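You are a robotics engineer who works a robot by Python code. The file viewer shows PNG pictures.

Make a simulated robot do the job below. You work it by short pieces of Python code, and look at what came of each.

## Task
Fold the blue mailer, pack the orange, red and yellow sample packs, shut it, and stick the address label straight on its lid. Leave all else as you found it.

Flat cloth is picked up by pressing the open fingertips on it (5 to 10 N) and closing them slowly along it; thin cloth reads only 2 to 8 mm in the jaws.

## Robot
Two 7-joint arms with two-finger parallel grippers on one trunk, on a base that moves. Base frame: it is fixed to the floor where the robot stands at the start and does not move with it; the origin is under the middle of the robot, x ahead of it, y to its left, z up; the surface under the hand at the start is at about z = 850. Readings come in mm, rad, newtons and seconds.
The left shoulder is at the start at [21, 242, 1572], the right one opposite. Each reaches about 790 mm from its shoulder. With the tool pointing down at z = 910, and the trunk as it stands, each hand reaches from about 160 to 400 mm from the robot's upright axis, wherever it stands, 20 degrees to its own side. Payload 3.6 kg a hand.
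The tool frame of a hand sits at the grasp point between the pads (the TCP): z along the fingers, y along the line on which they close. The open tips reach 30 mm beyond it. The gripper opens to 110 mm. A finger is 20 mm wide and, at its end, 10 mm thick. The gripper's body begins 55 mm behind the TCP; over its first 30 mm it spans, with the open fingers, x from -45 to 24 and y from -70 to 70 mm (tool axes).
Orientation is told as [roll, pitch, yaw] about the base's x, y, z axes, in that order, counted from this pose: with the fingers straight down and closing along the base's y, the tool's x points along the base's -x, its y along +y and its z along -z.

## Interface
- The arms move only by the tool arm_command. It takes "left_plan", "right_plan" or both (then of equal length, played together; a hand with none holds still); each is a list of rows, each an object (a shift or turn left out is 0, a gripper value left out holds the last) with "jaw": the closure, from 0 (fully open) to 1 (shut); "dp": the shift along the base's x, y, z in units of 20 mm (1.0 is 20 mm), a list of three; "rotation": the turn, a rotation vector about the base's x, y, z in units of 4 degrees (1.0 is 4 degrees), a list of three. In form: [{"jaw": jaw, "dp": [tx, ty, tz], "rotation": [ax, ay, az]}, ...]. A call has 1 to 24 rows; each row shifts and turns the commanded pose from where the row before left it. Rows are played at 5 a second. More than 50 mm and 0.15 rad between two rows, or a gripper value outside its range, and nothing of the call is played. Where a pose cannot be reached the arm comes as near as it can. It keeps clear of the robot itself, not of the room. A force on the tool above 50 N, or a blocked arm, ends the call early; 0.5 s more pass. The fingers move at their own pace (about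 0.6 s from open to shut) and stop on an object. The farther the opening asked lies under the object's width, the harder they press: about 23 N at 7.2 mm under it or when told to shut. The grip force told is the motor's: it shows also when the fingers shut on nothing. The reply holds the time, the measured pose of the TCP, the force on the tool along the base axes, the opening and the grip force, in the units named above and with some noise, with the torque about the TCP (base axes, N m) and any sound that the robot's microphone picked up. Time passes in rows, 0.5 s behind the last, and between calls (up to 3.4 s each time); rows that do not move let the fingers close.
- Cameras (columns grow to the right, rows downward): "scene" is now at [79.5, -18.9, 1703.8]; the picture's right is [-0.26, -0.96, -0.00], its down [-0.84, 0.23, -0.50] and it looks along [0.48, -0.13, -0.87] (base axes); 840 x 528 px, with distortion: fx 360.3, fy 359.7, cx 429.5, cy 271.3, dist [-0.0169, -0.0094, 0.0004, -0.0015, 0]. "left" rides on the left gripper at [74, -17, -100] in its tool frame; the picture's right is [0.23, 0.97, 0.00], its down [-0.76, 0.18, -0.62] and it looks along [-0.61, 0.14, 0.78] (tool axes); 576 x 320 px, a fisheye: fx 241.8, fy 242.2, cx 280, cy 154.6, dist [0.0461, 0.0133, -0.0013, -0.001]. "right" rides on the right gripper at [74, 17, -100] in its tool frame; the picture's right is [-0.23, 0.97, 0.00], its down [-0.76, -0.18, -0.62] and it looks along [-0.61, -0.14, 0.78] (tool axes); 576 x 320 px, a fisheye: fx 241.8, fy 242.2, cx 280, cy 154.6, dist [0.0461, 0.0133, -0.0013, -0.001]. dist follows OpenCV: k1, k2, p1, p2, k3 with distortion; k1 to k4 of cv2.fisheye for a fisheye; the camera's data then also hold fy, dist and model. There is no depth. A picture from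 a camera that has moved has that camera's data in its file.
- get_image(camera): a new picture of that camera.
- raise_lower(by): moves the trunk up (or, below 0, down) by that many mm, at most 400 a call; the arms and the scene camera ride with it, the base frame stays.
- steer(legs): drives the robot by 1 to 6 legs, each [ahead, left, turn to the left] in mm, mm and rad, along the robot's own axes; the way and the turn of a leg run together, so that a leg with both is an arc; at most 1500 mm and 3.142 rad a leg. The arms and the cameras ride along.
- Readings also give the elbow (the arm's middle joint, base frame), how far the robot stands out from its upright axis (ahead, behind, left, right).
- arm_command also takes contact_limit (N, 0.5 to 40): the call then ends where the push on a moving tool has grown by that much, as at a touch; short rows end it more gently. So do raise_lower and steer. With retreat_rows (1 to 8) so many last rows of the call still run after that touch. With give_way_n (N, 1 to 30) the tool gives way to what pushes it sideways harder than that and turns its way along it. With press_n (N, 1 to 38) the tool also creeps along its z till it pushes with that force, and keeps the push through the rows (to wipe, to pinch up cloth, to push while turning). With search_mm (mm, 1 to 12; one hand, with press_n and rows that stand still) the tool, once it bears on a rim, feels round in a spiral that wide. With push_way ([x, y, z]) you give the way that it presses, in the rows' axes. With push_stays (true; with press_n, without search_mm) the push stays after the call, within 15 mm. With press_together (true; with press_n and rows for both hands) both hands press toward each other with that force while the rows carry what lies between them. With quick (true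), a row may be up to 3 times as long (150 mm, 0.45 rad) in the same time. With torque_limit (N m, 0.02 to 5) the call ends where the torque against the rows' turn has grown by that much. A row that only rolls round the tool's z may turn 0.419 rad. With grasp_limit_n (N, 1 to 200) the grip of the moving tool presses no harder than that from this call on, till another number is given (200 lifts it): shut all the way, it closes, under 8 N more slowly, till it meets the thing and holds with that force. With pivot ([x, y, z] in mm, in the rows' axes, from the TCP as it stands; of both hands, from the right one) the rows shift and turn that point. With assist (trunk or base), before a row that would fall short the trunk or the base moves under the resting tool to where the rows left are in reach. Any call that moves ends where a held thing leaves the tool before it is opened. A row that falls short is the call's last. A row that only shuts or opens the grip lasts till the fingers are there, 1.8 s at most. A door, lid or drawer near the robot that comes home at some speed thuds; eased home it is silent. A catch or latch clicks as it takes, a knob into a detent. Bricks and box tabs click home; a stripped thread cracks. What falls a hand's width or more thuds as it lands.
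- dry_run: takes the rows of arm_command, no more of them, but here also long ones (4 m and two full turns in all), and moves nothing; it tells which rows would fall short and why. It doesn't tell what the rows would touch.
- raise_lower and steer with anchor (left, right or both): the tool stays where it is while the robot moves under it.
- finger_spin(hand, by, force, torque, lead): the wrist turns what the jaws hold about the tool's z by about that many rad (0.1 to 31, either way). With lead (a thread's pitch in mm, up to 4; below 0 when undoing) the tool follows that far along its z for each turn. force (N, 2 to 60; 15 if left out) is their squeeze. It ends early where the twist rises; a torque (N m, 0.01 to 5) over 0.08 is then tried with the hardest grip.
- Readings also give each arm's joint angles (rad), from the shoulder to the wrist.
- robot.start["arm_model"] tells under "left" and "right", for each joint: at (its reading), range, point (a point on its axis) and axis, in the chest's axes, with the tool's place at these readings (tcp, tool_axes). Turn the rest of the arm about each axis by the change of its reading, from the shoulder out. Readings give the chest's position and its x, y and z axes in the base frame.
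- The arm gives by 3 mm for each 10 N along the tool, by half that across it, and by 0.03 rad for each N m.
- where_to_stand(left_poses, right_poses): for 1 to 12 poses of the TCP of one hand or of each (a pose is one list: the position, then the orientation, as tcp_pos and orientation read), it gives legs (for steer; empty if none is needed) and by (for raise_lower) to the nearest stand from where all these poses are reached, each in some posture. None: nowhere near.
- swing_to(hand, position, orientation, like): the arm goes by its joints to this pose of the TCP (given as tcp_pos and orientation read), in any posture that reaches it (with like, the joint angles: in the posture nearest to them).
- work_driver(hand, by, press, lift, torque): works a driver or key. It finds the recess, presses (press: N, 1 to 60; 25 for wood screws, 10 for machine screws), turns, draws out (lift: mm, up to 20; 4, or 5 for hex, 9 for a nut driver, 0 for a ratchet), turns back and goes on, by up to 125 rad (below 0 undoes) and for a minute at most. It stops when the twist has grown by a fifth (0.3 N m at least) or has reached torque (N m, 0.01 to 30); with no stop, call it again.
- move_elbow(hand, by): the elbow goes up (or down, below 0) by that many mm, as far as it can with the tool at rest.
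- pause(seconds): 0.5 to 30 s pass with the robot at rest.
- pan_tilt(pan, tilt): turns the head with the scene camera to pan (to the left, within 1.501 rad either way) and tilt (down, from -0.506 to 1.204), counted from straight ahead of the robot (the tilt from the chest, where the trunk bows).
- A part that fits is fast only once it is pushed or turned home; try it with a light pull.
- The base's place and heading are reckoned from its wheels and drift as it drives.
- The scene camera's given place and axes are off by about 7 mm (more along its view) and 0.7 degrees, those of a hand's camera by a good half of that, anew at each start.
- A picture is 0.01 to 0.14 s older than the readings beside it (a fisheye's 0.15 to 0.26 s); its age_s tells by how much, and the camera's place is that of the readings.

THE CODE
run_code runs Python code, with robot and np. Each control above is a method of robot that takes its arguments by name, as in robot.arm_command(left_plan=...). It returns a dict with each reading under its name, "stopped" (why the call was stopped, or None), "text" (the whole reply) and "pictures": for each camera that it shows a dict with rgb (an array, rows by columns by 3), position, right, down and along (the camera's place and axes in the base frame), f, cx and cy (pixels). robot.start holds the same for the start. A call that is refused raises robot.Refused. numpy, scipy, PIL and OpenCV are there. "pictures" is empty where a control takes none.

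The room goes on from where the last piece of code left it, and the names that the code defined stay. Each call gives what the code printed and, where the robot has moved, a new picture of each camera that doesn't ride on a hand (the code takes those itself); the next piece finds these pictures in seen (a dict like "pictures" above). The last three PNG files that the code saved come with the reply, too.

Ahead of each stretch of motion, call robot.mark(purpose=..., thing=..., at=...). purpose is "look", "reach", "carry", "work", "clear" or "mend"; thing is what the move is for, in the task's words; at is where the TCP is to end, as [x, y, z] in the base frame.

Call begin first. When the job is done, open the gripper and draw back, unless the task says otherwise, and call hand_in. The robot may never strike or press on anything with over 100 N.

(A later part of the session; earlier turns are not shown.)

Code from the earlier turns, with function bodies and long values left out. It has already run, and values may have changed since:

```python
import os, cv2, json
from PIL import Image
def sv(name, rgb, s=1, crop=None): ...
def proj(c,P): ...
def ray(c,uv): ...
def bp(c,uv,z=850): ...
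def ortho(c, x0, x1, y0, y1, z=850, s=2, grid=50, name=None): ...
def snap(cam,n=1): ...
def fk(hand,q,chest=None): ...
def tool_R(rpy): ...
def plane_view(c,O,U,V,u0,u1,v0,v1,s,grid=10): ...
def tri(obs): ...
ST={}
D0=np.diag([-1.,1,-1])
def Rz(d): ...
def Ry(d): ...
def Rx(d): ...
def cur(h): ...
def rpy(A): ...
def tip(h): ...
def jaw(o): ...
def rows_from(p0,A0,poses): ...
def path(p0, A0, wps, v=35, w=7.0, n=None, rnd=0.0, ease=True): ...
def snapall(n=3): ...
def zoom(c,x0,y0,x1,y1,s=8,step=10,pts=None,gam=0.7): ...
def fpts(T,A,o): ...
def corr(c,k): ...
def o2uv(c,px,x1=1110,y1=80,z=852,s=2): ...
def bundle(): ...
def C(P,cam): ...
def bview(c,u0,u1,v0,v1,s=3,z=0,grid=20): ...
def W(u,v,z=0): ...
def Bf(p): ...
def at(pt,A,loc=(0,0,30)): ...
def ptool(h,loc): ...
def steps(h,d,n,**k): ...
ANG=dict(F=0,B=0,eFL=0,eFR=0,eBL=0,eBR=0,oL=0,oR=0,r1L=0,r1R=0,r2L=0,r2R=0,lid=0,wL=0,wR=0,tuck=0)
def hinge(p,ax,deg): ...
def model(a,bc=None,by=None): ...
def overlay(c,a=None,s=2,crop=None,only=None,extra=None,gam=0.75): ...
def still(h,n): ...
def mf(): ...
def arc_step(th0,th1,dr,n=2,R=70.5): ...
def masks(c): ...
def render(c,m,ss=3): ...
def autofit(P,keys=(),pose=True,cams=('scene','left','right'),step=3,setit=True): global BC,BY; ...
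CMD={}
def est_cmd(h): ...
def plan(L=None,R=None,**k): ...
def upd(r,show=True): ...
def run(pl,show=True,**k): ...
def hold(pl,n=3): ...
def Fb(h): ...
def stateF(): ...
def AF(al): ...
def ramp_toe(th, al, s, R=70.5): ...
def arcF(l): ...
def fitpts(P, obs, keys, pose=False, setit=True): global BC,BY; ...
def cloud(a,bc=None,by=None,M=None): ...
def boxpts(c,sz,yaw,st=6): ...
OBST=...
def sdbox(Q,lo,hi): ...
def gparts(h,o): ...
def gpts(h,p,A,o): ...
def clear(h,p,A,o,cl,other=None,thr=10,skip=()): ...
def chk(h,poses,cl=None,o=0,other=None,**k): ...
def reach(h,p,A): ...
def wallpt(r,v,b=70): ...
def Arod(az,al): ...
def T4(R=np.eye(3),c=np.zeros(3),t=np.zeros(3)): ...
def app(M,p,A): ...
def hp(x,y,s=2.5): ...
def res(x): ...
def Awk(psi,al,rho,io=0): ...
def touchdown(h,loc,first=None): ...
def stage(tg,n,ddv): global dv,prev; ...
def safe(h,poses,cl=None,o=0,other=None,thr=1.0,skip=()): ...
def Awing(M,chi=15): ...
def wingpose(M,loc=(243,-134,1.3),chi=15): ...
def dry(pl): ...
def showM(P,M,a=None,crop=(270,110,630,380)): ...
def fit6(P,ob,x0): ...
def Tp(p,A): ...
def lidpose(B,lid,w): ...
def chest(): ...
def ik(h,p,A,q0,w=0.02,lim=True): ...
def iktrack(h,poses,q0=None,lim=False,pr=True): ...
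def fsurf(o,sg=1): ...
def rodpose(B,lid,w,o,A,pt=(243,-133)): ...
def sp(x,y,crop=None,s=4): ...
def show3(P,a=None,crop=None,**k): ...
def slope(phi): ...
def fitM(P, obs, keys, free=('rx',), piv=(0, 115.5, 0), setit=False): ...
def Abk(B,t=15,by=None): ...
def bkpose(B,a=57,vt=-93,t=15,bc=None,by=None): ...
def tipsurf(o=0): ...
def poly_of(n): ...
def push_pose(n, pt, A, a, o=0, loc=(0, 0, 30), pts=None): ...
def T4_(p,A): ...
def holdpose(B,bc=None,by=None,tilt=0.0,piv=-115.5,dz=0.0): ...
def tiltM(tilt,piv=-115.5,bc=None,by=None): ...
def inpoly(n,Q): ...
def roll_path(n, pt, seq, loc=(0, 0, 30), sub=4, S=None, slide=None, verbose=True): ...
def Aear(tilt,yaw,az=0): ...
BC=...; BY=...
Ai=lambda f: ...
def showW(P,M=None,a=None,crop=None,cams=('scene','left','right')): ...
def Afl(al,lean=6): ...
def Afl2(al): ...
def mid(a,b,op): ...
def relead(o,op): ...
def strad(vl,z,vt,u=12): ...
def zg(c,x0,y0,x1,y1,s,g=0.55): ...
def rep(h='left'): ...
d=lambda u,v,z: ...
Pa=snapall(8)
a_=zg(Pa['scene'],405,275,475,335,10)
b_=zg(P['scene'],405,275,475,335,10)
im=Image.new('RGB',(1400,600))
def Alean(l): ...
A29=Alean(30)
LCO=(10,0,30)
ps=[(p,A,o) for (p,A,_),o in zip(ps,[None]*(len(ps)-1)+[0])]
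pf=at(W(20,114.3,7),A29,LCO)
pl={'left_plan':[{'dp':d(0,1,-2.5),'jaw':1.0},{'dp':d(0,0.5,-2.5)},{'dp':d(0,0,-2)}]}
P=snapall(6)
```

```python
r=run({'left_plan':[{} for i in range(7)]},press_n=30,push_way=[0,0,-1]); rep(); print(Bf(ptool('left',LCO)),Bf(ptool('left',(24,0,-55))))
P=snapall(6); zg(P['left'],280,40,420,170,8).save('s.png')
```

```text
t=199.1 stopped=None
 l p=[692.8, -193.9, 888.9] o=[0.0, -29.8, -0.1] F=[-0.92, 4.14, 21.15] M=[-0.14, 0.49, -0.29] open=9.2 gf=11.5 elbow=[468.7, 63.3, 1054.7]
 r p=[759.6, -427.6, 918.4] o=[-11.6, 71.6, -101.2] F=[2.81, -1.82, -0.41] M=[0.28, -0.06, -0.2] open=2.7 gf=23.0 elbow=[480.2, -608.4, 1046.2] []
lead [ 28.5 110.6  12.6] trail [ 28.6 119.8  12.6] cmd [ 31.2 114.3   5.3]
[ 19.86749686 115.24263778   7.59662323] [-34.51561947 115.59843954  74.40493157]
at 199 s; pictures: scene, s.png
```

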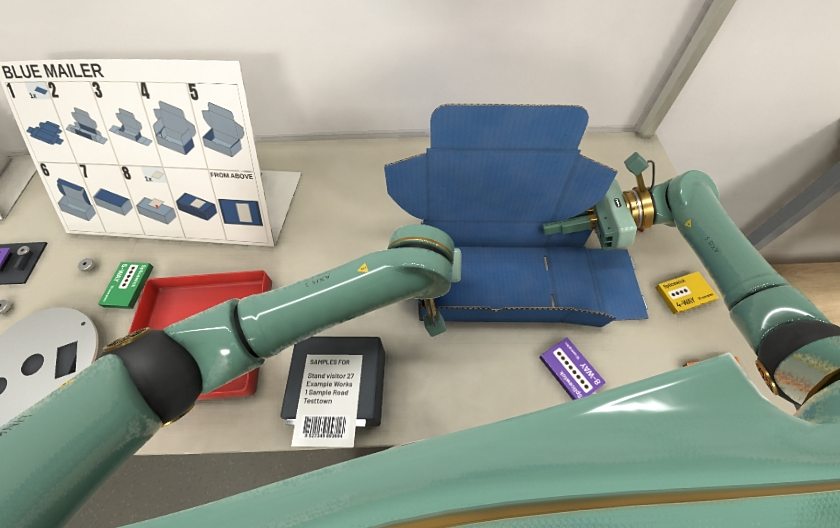

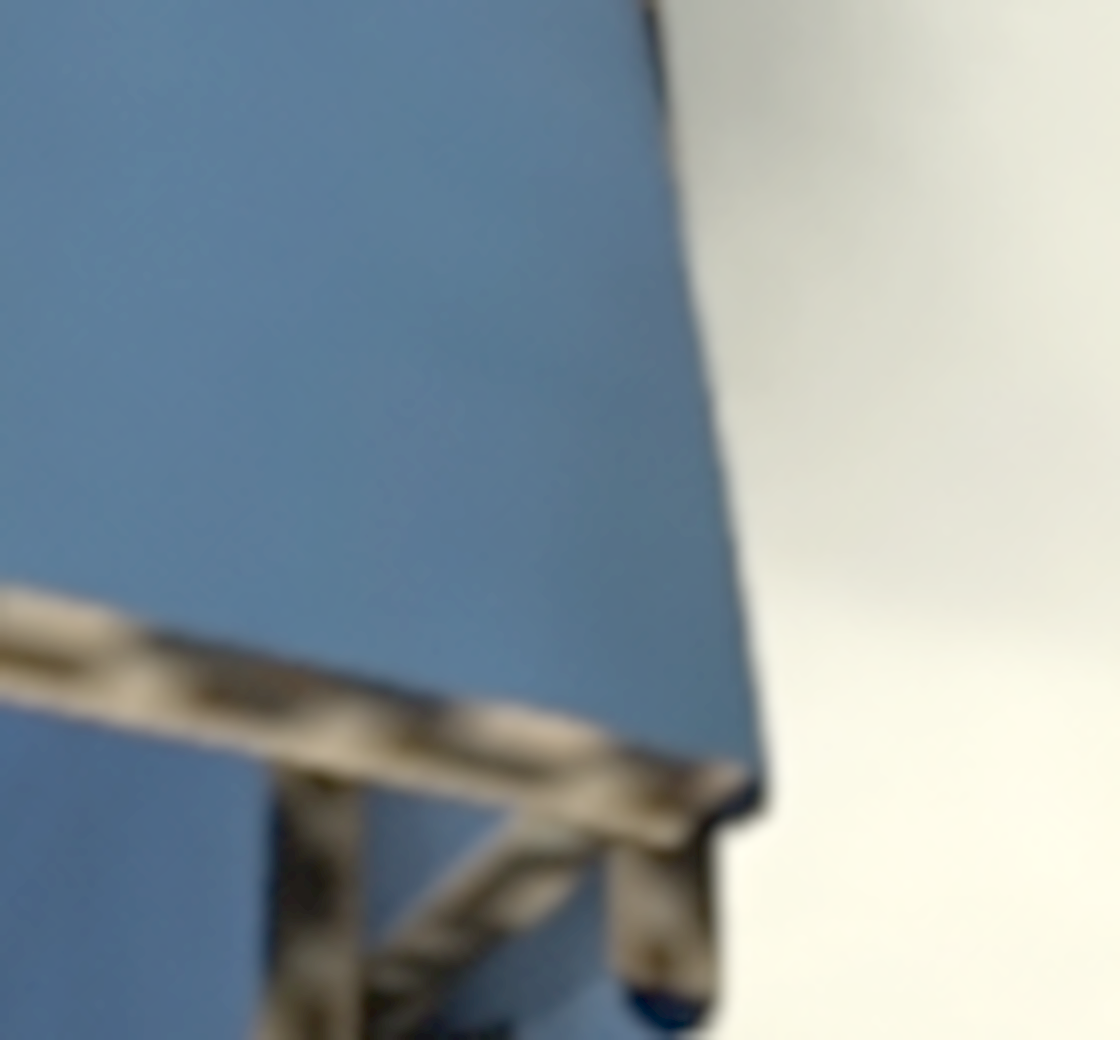

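```python
print(ST['left_contact_force'],ST['left_moment'])
zg(P['left'],260,90,400,220,8).save('s.png'); showW(P,cams=('left',))
```

```text
[-2.5, 7.3, 27.8] [-0.14, 0.49, -0.29]
at 199 s; pictures: s.png, l.png
```

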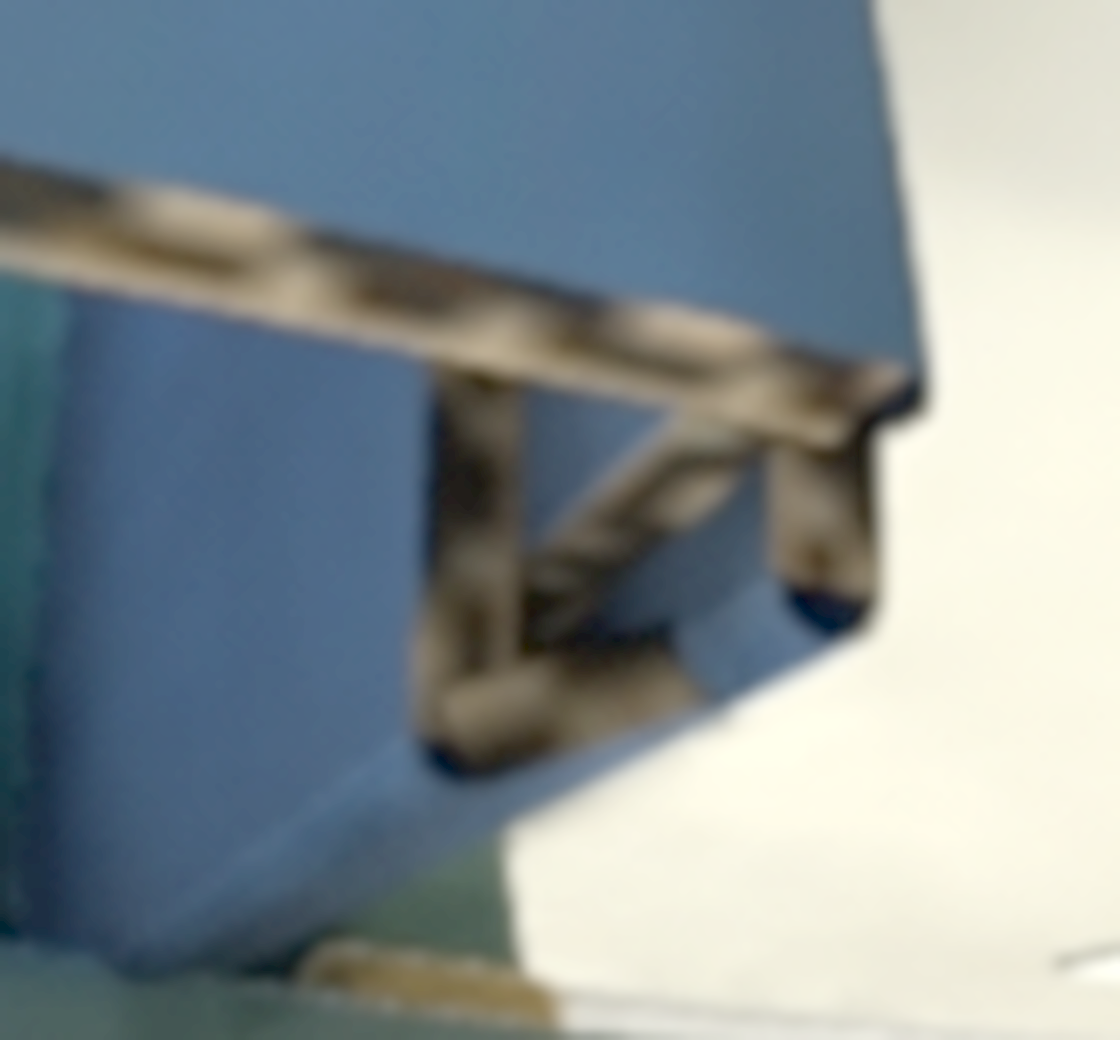

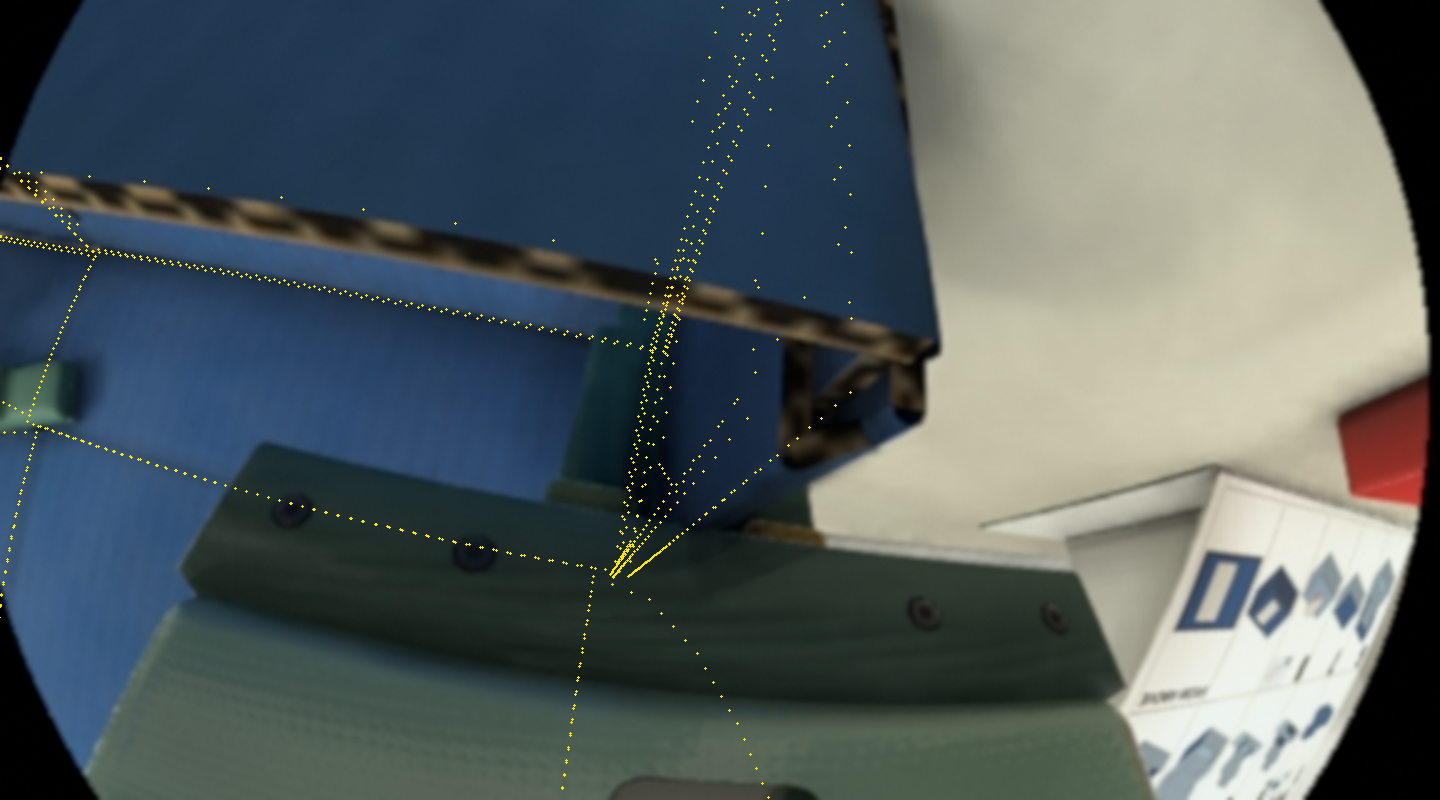

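```python
def rect(c,O,ex,ey,xr,yr,s,g=0.55,grid=2):
    xs=np.arange(xr[0],xr[1],1/s); ys=np.arange(yr[1],yr[0],-1/s); X,Y=np.meshgrid(xs,ys)
    Q=O+X.reshape(-1,1)*ex+Y.reshape(-1,1)*ey; uv=proj(c,Q).astype(np.float32).reshape(*X.shape,2)
    im=cv2.remap(c['rgb'],uv[...,0],uv[...,1],cv2.INTER_CUBIC).astype(float); im=(255*np.clip(im/np.percentile(im,99),0,1)**g).astype(np.uint8); im=np.ascontiguousarray(im)
    if grid:
        for x in np.arange(np.ceil(xr[0]/grid)*grid,xr[1],grid):
            X_=int((x-xr[0])*s); cv2.line(im,(X_,0),(X_,8),(255,0,0),1); cv2.putText(im,'%g'%x,(X_-10,22),0,0.45,(255,0,0),1)
            for y in np.arange(np.ceil(yr[0]/grid)*grid,yr[1],grid): cv2.circle(im,(X_,int((yr[1]-y)*s)),1,(255,255,0),-1)
        for y in np.arange(np.ceil(yr[0]/grid)*grid,yr[1],grid): cv2.putText(im,'%g'%y,(2,int((yr[1]-y)*s)+4),0,0.45,(255,0,0),1)
    return Image.fromarray(im)
c=C(P,'left'); print(Bf(c['position']))
rect(c,W(-71,0,0),Rz(BY)@[0,1,0],np.array([0,0,1.]),(100,130),(60,84),36).save('s.png')
```

```text
[-101.22584823  103.16198346   85.90202633]
at 199 s; pictures: s.png
```

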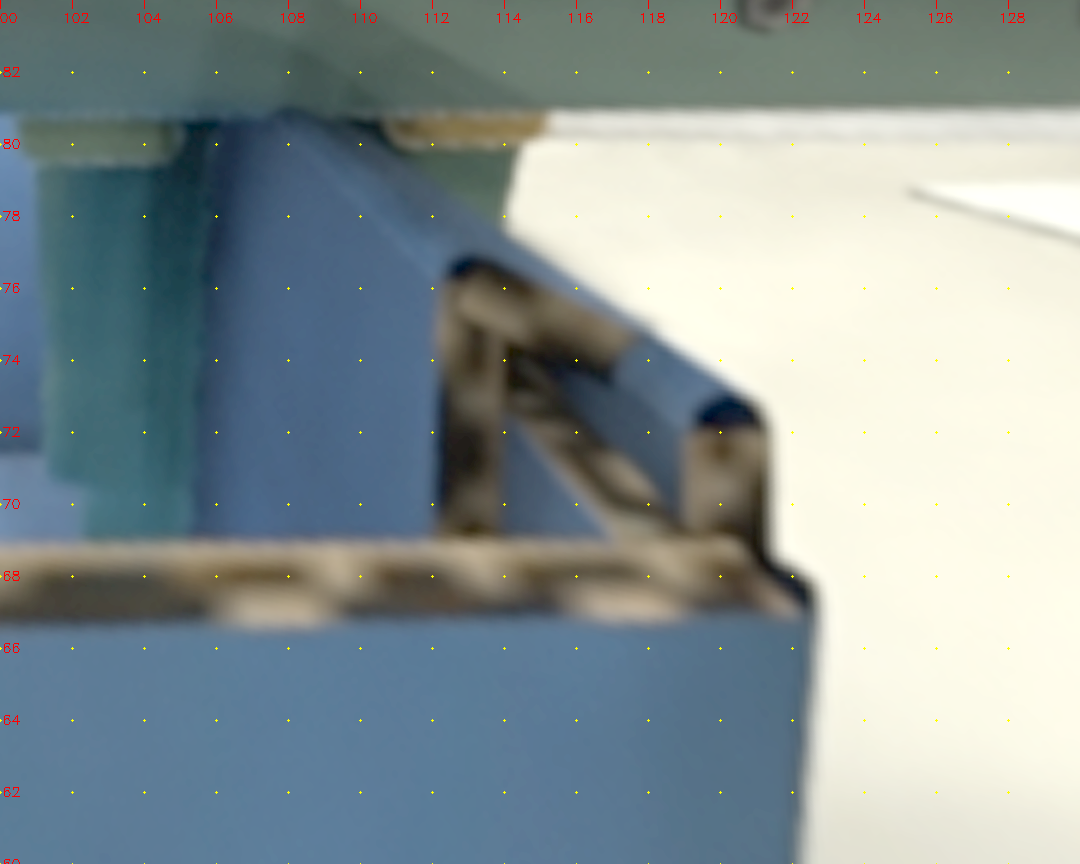

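```python
r=run({'left_plan':[{'jaw':1.0,'dp':d(0,0.8,0)}]+[{} for i in range(6)]},press_n=32,push_way=[0,0,-1],grasp_limit_n=4); rep(); print(Bf(ptool('left',LCO)),Bf(ptool('left',(24,0,-55))),ST['left_contact_force'])
P=snapall(6); c=C(P,'left'); rect(c,W(-71,0,0),Rz(BY)@[0,1,0],np.array([0,0,1.]),(100,130),(60,84),36).save('s.png')
```

```text
t=200.7 stopped=None
 l p=[692.4, -192.6, 887.0] o=[-0.2, -29.3, 0.1] F=[-1.7, 4.45, 31.01] M=[-0.06, 0.86, -0.14] open=9.3 gf=11.3 elbow=[465.5, 62.2, 1058.0]
 r p=[759.3, -427.6, 918.6] o=[-11.5, 71.4, -101.2] F=[2.31, -1.74, -0.2] M=[0.31, -0.05, -0.15] open=2.7 gf=23.1 elbow=[480.2, -608.4, 1046.2] []
lead [ 27.9 111.8  10.5] trail [ 27.9 121.1  10.5] cmd [ 30.8 116.    2.5]
[ 19.19514036 116.47450941   5.64194346] [-34.58424285 116.92002009  72.93666436] [-1.2, 3.7, 31.7]
at 201 s; pictures: scene, s.png
```

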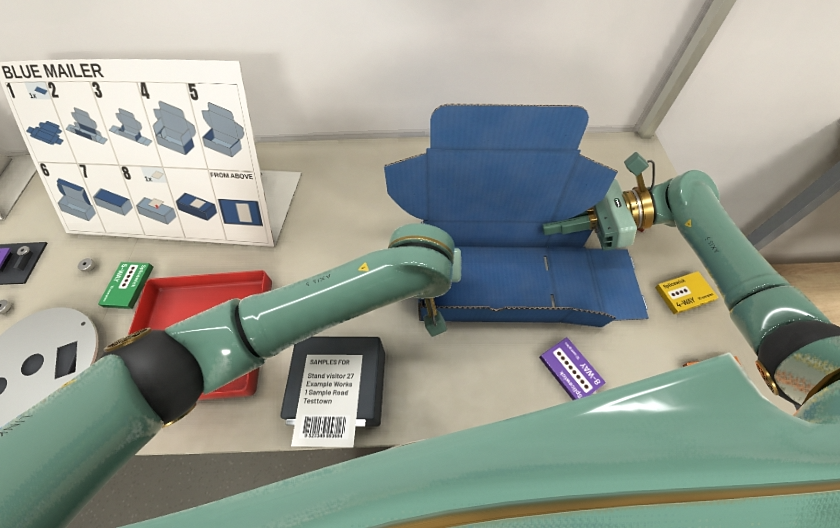

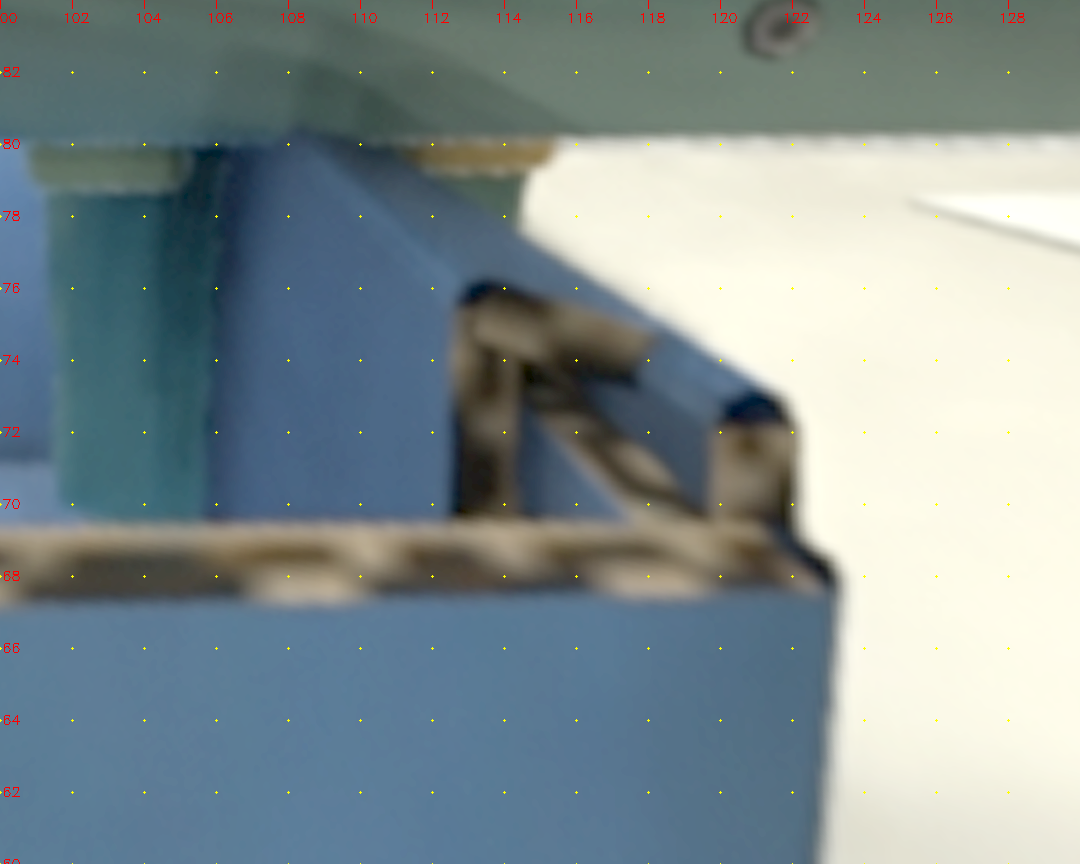

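```python
r=run({'left_plan':[{'jaw':jaw(8.2)}]+[{} for i in range(6)]},press_n=33,push_way=[0,0,-1]); rep(); print(Bf(ptool('left',LCO)),Bf(ptool('left',(24,0,-55))),ST['left_contact_force'])
P=snapall(6); c=C(P,'left'); rect(c,W(-71,0,0),Rz(BY)@[0,1,0],np.array([0,0,1.]),(100,130),(60,84),36).save('s.png')
```

```text
t=202.8 stopped=None
 l p=[690.9, -194.1, 886.1] o=[-0.1, -29.1, 0.2] F=[-2.97, 4.96, 32.02] M=[-0.09, 0.97, -0.06] open=9.4 gf=12.3 elbow=[465.1, 60.9, 1060.5]
 r p=[759.1, -427.6, 918.9] o=[-11.3, 71.4, -101.1] F=[2.34, -1.9, -0.24] M=[0.22, -0.05, -0.19] open=2.7 gf=22.7 elbow=[481.4, -609.2, 1044.7] ['heard: click, click']
lead [ 26.3 110.3   9.6] trail [ 26.3 119.7   9.6] cmd [ 29.8 114.6   0.7]
[ 17.59387018 115.01903126   4.72417112] [-35.98412591 115.32524926  72.18011649] [-2.7, 3.2, 34.6]
at 203 s; pictures: scene, s.png
```

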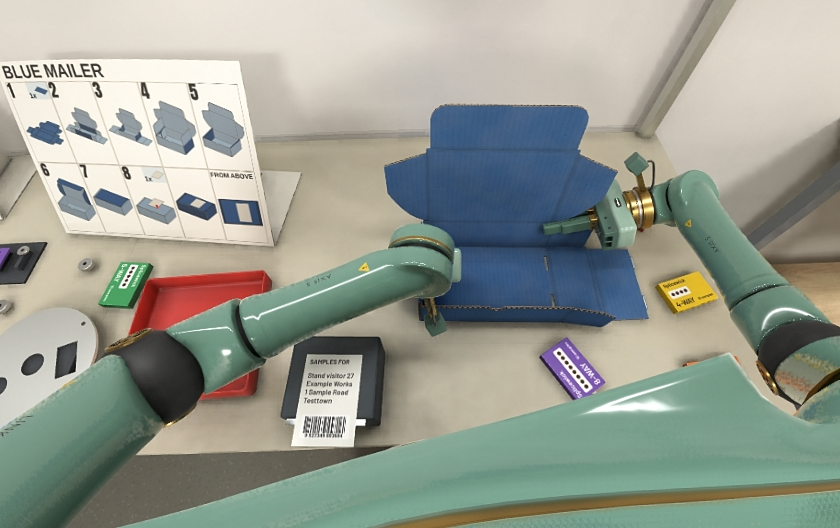

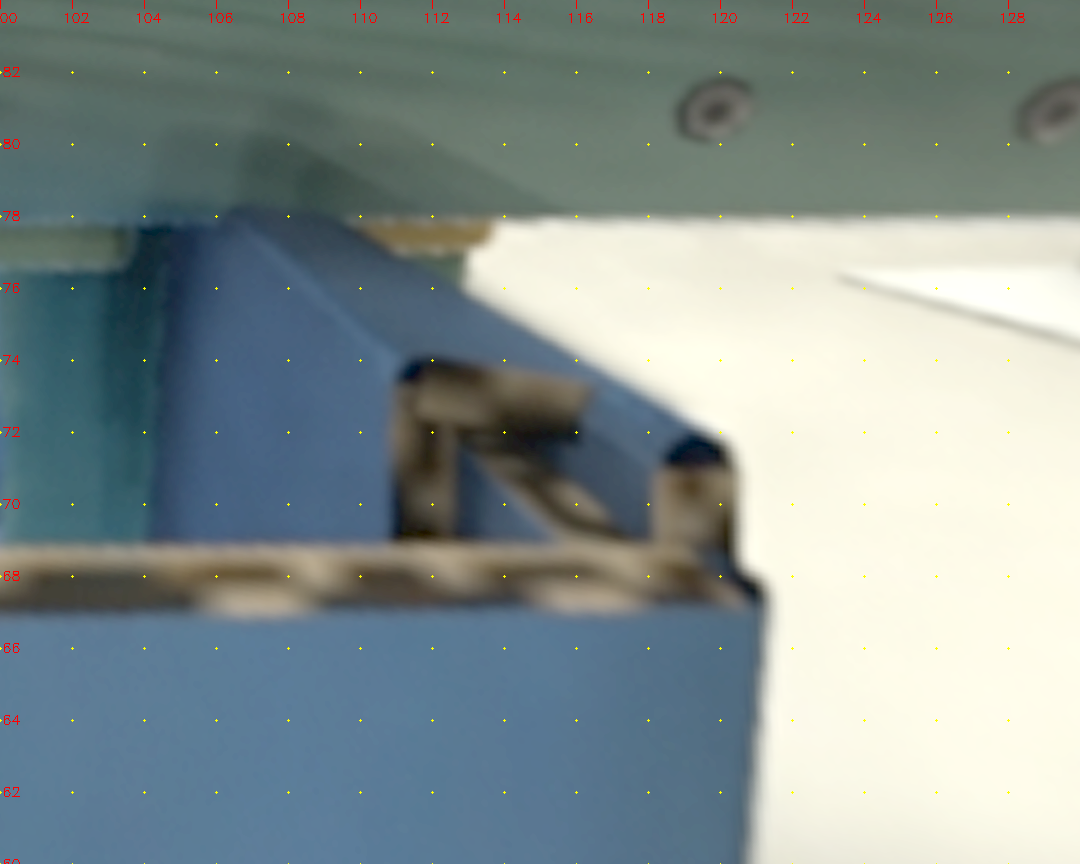

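```python
est_cmd('left'); pL,AL_=cur('left'); A15=Alean(14)
ps=[(pL+[0,0,1],AL_,None)]+path(pL+[0,0,1],AL_,[(at(W(12,115,25),A15),A15,19)],n=3)
pl={'left_plan':rows_from(*CMD['left'],ps)}
robot.mark(purpose="reach",thing="blue mailer left side wall",at=ps[-1][0].round().tolist())
r=run(hold(pl,1),grasp_limit_n=200); rep()
P=snapall(6); ANG.update(F=87,oL=90,r1L=88,r2L=92); showW(P)
```

```text
t=204.0 stopped=None
 l p=[683.3, -193.4, 900.1] o=[-0.1, -13.2, 0.3] F=[0.4, 0.3, 0.5] M=[-0.02, -0.01, -0.01] open=19.6 gf=0.0 elbow=[478.8, 47.4, 1069.6]
 r p=[759.5, -428.6, 918.7] o=[-12.0, 71.4, -101.5] F=[0.3, 0.1, 0.8] M=[0.24, -0.02, -0.09] open=2.7 gf=23.3 elbow=[485.3, -609.9, 1041.9] []
lead [ 11.  106.   20.6] trail [ 11.  125.6  20.6] cmd [ 11.2 115.8  20.6]
at 204 s; pictures: scene, s.png, l.png, r.png
```

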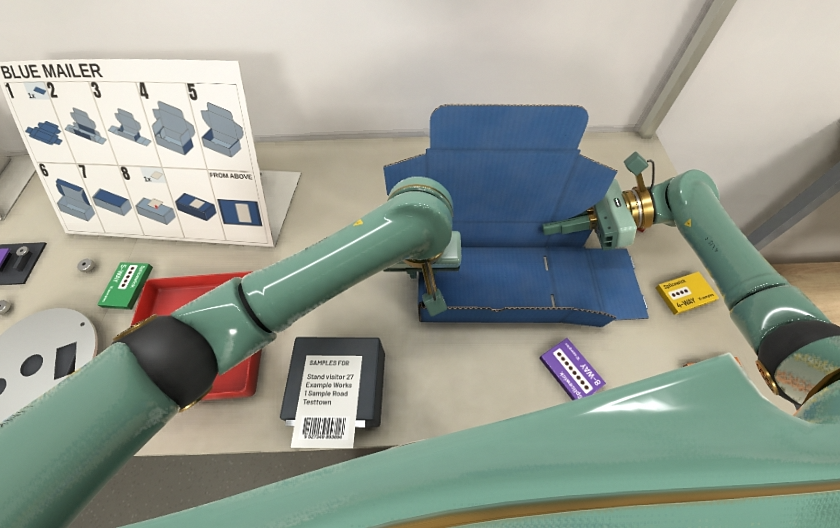

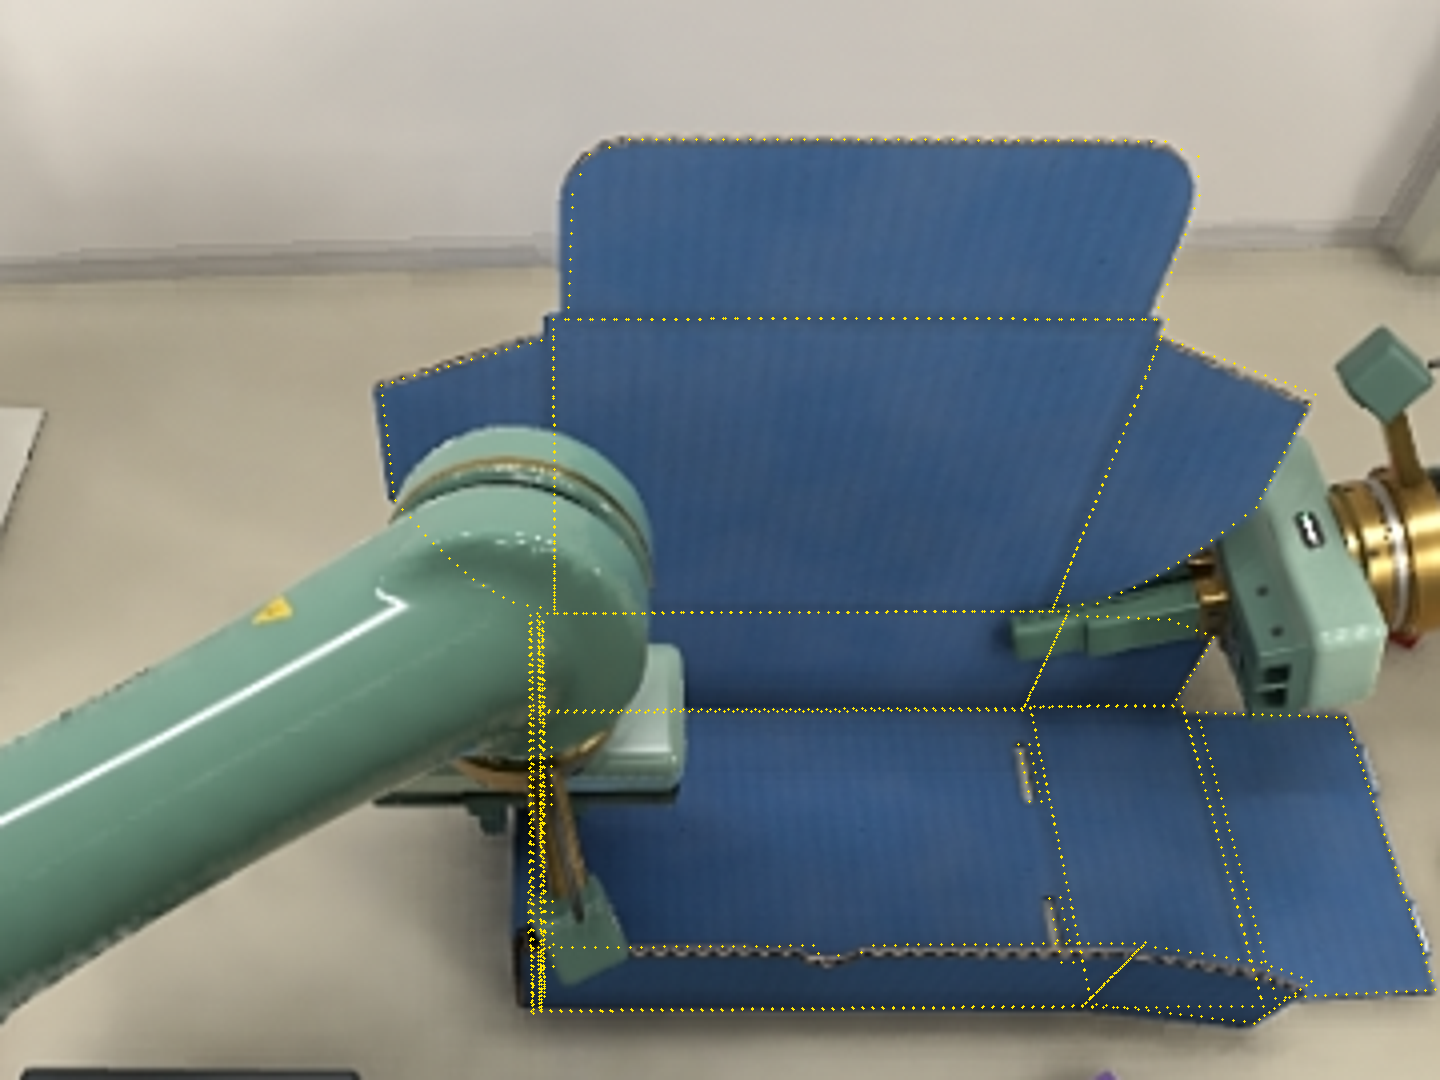

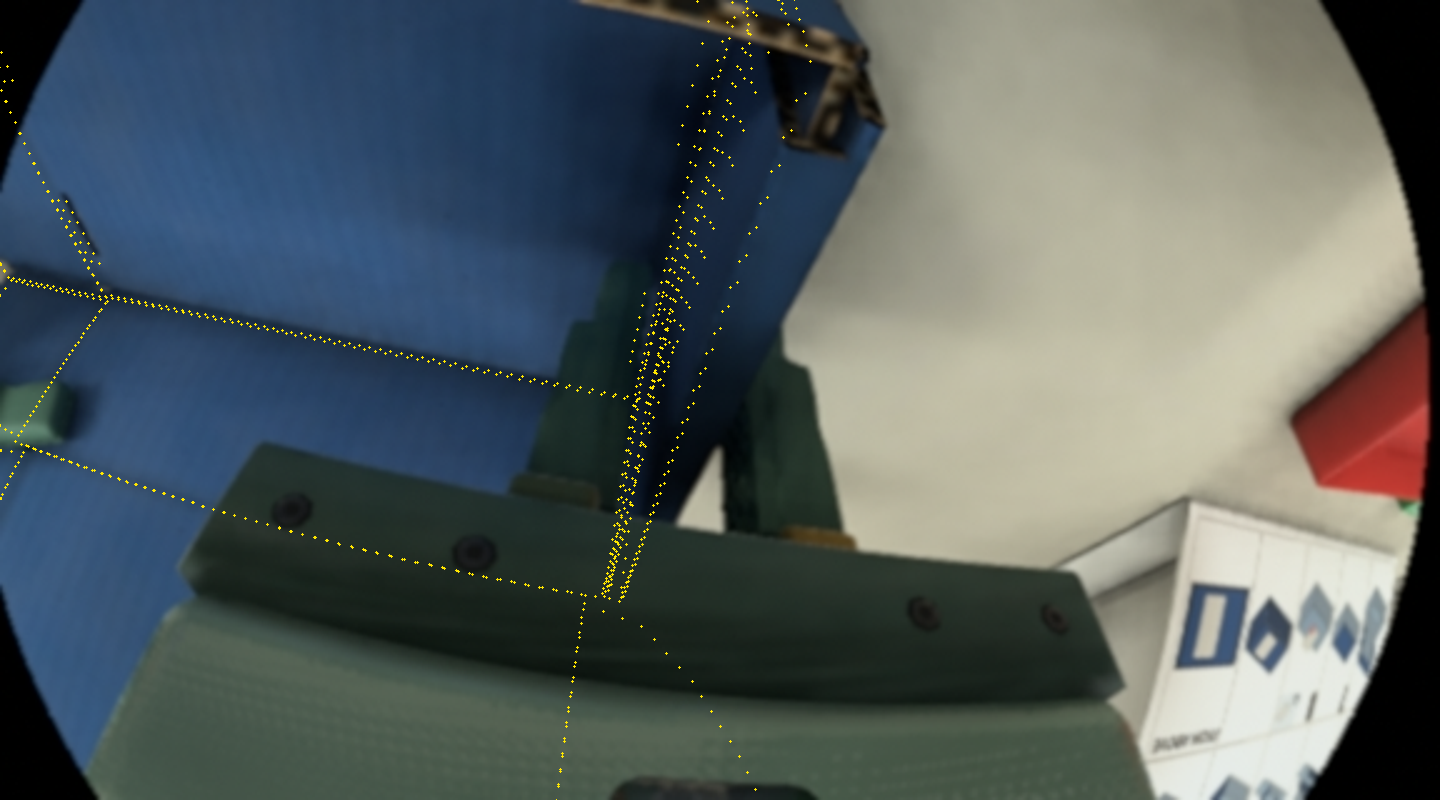

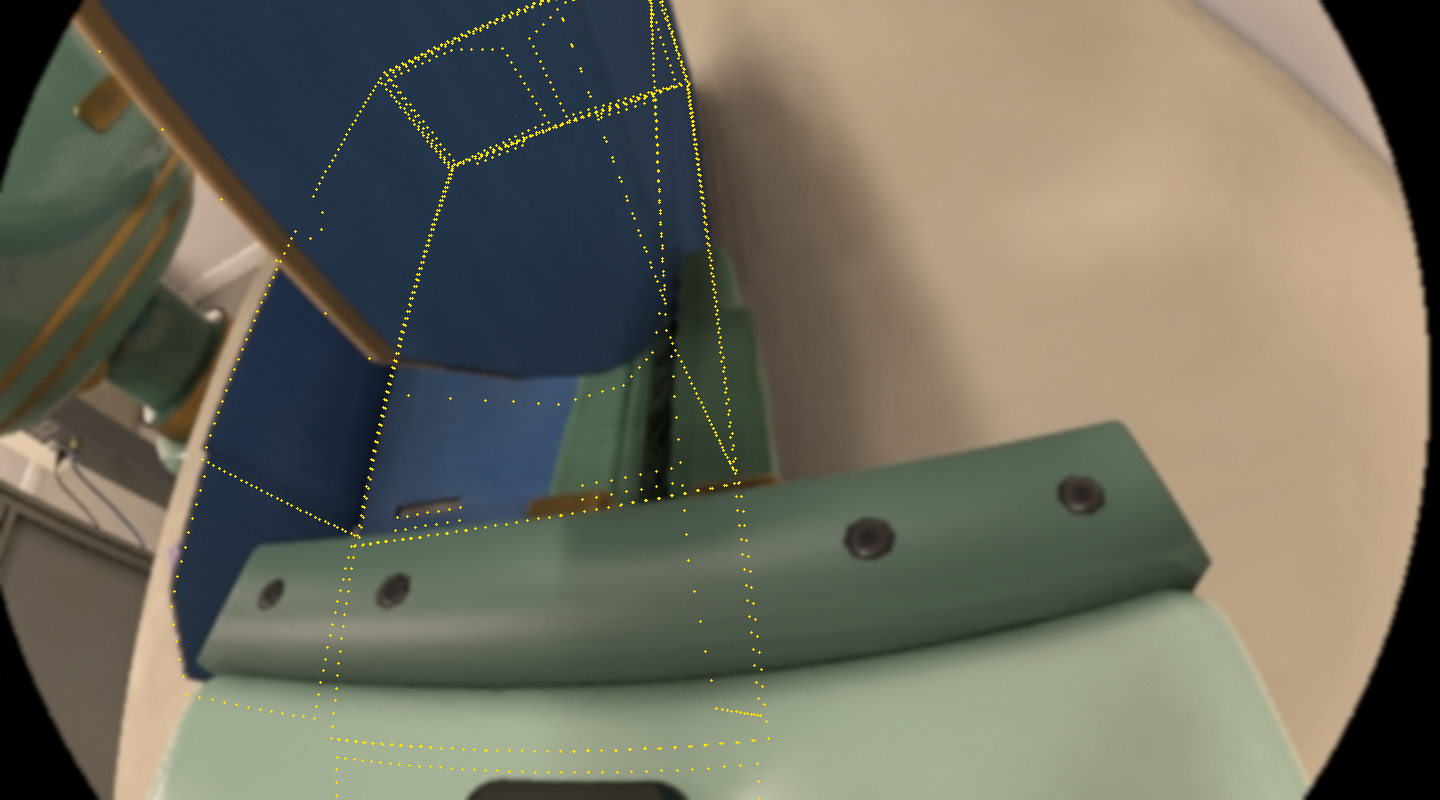

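```python
import inspect
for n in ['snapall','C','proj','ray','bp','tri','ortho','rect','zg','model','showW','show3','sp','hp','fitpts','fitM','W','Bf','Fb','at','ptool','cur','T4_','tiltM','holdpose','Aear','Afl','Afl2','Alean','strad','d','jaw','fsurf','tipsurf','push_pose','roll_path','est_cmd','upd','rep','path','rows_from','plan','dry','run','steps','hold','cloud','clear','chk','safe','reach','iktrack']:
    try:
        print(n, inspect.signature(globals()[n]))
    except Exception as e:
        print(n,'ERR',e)
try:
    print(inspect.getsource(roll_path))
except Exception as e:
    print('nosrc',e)
print(ANG,BC,BY)
P=snapall('a')
show3(P)
```

```text
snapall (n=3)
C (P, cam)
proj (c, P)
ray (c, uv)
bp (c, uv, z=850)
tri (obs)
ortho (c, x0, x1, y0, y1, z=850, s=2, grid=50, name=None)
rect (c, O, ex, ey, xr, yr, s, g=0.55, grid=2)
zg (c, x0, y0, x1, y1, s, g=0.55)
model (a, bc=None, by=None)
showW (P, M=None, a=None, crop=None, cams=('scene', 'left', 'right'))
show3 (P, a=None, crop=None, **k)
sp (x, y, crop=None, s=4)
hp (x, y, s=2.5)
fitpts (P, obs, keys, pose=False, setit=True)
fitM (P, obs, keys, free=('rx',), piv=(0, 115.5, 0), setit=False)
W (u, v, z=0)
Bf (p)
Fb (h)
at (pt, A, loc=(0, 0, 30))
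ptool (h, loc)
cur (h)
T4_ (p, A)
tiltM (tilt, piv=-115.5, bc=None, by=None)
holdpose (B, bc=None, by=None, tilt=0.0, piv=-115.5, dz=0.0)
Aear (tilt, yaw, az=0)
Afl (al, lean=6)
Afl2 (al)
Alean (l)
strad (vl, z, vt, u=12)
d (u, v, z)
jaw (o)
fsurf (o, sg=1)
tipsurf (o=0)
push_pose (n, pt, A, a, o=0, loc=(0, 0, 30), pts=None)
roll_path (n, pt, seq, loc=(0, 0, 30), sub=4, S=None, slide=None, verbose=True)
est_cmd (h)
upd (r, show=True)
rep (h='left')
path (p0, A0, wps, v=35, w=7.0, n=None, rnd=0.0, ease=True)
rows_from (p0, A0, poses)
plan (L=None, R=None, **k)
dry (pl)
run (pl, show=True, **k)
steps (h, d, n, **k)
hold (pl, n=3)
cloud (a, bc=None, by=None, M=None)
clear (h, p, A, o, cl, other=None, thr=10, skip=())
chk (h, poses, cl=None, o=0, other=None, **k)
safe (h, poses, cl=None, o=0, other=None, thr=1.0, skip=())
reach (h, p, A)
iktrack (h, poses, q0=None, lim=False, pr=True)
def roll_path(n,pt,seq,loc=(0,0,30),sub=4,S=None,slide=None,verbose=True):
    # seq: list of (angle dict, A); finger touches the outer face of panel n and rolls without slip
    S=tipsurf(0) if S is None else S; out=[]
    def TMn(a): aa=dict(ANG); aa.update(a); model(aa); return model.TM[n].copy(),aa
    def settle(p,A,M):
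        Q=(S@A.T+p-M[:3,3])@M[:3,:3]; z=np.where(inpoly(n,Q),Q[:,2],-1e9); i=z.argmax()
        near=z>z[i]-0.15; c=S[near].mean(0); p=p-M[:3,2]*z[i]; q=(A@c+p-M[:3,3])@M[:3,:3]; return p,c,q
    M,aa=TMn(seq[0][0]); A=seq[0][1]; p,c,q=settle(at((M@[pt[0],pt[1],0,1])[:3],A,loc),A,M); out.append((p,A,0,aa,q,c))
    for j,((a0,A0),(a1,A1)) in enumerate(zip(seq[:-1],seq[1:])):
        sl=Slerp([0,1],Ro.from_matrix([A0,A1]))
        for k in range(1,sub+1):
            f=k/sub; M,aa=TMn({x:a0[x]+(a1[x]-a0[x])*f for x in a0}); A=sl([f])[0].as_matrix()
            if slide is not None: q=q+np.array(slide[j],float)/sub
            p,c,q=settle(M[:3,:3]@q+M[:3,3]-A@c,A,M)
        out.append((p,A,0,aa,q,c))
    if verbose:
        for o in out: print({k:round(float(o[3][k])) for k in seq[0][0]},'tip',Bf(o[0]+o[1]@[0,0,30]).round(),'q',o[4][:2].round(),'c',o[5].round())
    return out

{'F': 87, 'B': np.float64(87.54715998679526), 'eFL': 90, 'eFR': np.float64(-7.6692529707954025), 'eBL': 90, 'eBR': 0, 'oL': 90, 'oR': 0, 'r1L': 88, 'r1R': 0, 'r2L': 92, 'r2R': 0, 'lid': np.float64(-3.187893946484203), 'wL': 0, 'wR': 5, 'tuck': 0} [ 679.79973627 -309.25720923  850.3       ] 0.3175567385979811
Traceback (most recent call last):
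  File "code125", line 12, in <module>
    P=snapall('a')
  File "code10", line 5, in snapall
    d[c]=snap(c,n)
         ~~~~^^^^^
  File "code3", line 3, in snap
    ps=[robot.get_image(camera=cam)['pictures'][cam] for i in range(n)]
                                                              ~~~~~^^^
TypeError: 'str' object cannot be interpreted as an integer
at 204 s; pictures: none, as the robot has not moved
```

```python
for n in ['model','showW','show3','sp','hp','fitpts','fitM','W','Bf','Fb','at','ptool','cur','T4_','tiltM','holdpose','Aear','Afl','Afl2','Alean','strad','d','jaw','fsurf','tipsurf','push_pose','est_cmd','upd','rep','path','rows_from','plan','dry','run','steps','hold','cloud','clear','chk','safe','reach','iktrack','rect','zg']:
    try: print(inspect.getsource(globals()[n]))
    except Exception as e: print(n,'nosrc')
print(OBST)
P=snapall(3)
show3(P)
```

```text
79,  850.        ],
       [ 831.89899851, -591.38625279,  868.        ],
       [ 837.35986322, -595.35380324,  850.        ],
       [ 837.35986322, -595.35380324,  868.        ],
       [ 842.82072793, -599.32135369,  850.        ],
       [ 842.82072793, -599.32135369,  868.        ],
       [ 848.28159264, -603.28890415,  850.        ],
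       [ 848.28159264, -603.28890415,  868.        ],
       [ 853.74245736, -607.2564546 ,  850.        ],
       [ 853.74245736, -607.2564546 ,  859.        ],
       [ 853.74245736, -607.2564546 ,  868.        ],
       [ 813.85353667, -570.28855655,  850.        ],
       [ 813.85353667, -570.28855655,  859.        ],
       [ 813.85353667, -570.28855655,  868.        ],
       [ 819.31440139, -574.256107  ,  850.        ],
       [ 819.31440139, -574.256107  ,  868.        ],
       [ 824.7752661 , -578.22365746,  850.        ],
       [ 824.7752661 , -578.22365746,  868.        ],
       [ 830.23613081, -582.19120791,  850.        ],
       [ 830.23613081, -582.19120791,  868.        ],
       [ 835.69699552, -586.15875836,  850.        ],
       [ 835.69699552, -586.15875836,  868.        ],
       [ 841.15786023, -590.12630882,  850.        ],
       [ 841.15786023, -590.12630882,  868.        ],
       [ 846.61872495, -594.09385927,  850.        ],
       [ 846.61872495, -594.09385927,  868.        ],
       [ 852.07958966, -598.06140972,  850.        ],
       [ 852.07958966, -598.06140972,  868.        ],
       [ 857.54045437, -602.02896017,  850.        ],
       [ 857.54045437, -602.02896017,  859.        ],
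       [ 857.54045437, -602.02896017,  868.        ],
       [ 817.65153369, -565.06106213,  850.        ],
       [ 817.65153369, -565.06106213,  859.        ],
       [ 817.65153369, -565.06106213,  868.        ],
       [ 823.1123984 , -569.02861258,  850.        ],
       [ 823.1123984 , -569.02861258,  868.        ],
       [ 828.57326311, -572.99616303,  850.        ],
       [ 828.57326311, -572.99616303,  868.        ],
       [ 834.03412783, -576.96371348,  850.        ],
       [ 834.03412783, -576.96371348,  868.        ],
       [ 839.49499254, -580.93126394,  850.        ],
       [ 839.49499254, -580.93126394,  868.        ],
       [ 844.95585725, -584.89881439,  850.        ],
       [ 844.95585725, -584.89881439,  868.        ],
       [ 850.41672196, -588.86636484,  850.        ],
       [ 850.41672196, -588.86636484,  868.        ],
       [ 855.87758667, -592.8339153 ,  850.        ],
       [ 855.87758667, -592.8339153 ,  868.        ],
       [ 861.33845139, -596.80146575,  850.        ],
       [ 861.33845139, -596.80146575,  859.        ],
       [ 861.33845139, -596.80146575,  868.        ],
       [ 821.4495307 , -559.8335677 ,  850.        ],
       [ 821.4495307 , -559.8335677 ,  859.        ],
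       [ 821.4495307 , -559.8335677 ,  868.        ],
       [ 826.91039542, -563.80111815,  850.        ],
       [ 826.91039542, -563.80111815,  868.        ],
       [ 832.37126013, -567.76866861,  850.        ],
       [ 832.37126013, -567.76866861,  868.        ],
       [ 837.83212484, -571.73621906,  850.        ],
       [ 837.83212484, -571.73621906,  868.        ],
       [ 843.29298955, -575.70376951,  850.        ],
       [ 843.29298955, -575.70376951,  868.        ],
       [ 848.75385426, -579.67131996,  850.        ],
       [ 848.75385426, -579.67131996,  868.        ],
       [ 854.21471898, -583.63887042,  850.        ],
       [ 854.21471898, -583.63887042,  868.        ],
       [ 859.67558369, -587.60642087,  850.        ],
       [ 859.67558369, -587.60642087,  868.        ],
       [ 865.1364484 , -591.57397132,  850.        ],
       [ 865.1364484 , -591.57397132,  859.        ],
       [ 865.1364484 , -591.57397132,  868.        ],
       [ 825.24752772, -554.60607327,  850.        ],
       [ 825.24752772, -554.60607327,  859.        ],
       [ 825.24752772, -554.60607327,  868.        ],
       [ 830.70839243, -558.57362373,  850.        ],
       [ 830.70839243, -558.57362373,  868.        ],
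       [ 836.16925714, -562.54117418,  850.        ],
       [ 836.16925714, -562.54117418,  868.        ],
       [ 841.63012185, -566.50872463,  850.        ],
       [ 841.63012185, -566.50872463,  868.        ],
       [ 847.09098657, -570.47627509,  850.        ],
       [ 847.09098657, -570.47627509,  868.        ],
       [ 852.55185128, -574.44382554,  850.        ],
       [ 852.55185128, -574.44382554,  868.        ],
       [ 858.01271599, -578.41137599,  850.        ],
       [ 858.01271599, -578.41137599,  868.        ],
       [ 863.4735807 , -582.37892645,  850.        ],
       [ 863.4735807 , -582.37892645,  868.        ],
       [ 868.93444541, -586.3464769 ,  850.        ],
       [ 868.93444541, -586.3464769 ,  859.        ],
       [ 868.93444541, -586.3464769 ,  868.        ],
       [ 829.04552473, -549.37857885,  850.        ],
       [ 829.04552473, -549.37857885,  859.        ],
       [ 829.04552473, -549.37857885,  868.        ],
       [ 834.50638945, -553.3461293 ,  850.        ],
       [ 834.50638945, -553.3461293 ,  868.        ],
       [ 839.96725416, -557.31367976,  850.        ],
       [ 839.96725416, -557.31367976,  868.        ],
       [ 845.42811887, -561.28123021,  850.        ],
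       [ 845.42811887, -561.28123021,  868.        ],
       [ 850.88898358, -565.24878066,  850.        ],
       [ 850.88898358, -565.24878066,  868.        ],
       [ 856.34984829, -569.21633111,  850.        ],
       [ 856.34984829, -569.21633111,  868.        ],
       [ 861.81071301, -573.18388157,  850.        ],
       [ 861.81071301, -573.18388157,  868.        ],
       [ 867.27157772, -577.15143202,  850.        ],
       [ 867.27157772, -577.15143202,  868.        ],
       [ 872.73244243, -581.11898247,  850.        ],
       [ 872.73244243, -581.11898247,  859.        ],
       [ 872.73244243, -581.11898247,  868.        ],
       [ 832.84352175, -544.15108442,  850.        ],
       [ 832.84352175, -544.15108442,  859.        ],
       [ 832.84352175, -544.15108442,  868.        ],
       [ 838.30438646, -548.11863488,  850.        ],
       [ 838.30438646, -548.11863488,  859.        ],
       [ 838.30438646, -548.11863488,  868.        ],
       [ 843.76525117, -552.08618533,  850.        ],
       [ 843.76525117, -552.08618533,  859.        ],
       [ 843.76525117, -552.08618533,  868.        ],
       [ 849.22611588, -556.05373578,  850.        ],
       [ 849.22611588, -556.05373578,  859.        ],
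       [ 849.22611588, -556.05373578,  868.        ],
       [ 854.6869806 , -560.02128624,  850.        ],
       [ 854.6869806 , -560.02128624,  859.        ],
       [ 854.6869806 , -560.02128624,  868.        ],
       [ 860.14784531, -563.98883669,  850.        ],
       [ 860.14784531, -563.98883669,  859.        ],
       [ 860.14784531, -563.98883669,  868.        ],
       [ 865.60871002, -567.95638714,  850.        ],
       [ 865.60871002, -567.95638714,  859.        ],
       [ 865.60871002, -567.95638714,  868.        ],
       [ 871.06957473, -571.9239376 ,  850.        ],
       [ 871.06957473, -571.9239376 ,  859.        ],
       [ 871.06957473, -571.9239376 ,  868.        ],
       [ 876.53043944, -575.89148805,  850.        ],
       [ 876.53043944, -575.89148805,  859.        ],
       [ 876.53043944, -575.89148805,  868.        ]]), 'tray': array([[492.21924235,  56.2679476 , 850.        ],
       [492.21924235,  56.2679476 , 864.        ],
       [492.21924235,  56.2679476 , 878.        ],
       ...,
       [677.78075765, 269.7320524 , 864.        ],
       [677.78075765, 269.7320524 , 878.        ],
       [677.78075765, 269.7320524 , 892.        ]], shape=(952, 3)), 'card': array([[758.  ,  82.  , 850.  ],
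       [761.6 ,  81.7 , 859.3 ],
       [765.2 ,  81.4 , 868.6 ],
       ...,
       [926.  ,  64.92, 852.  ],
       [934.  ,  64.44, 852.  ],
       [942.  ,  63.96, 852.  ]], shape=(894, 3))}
at 204 s; pictures: s.png, l.png, r.png
```

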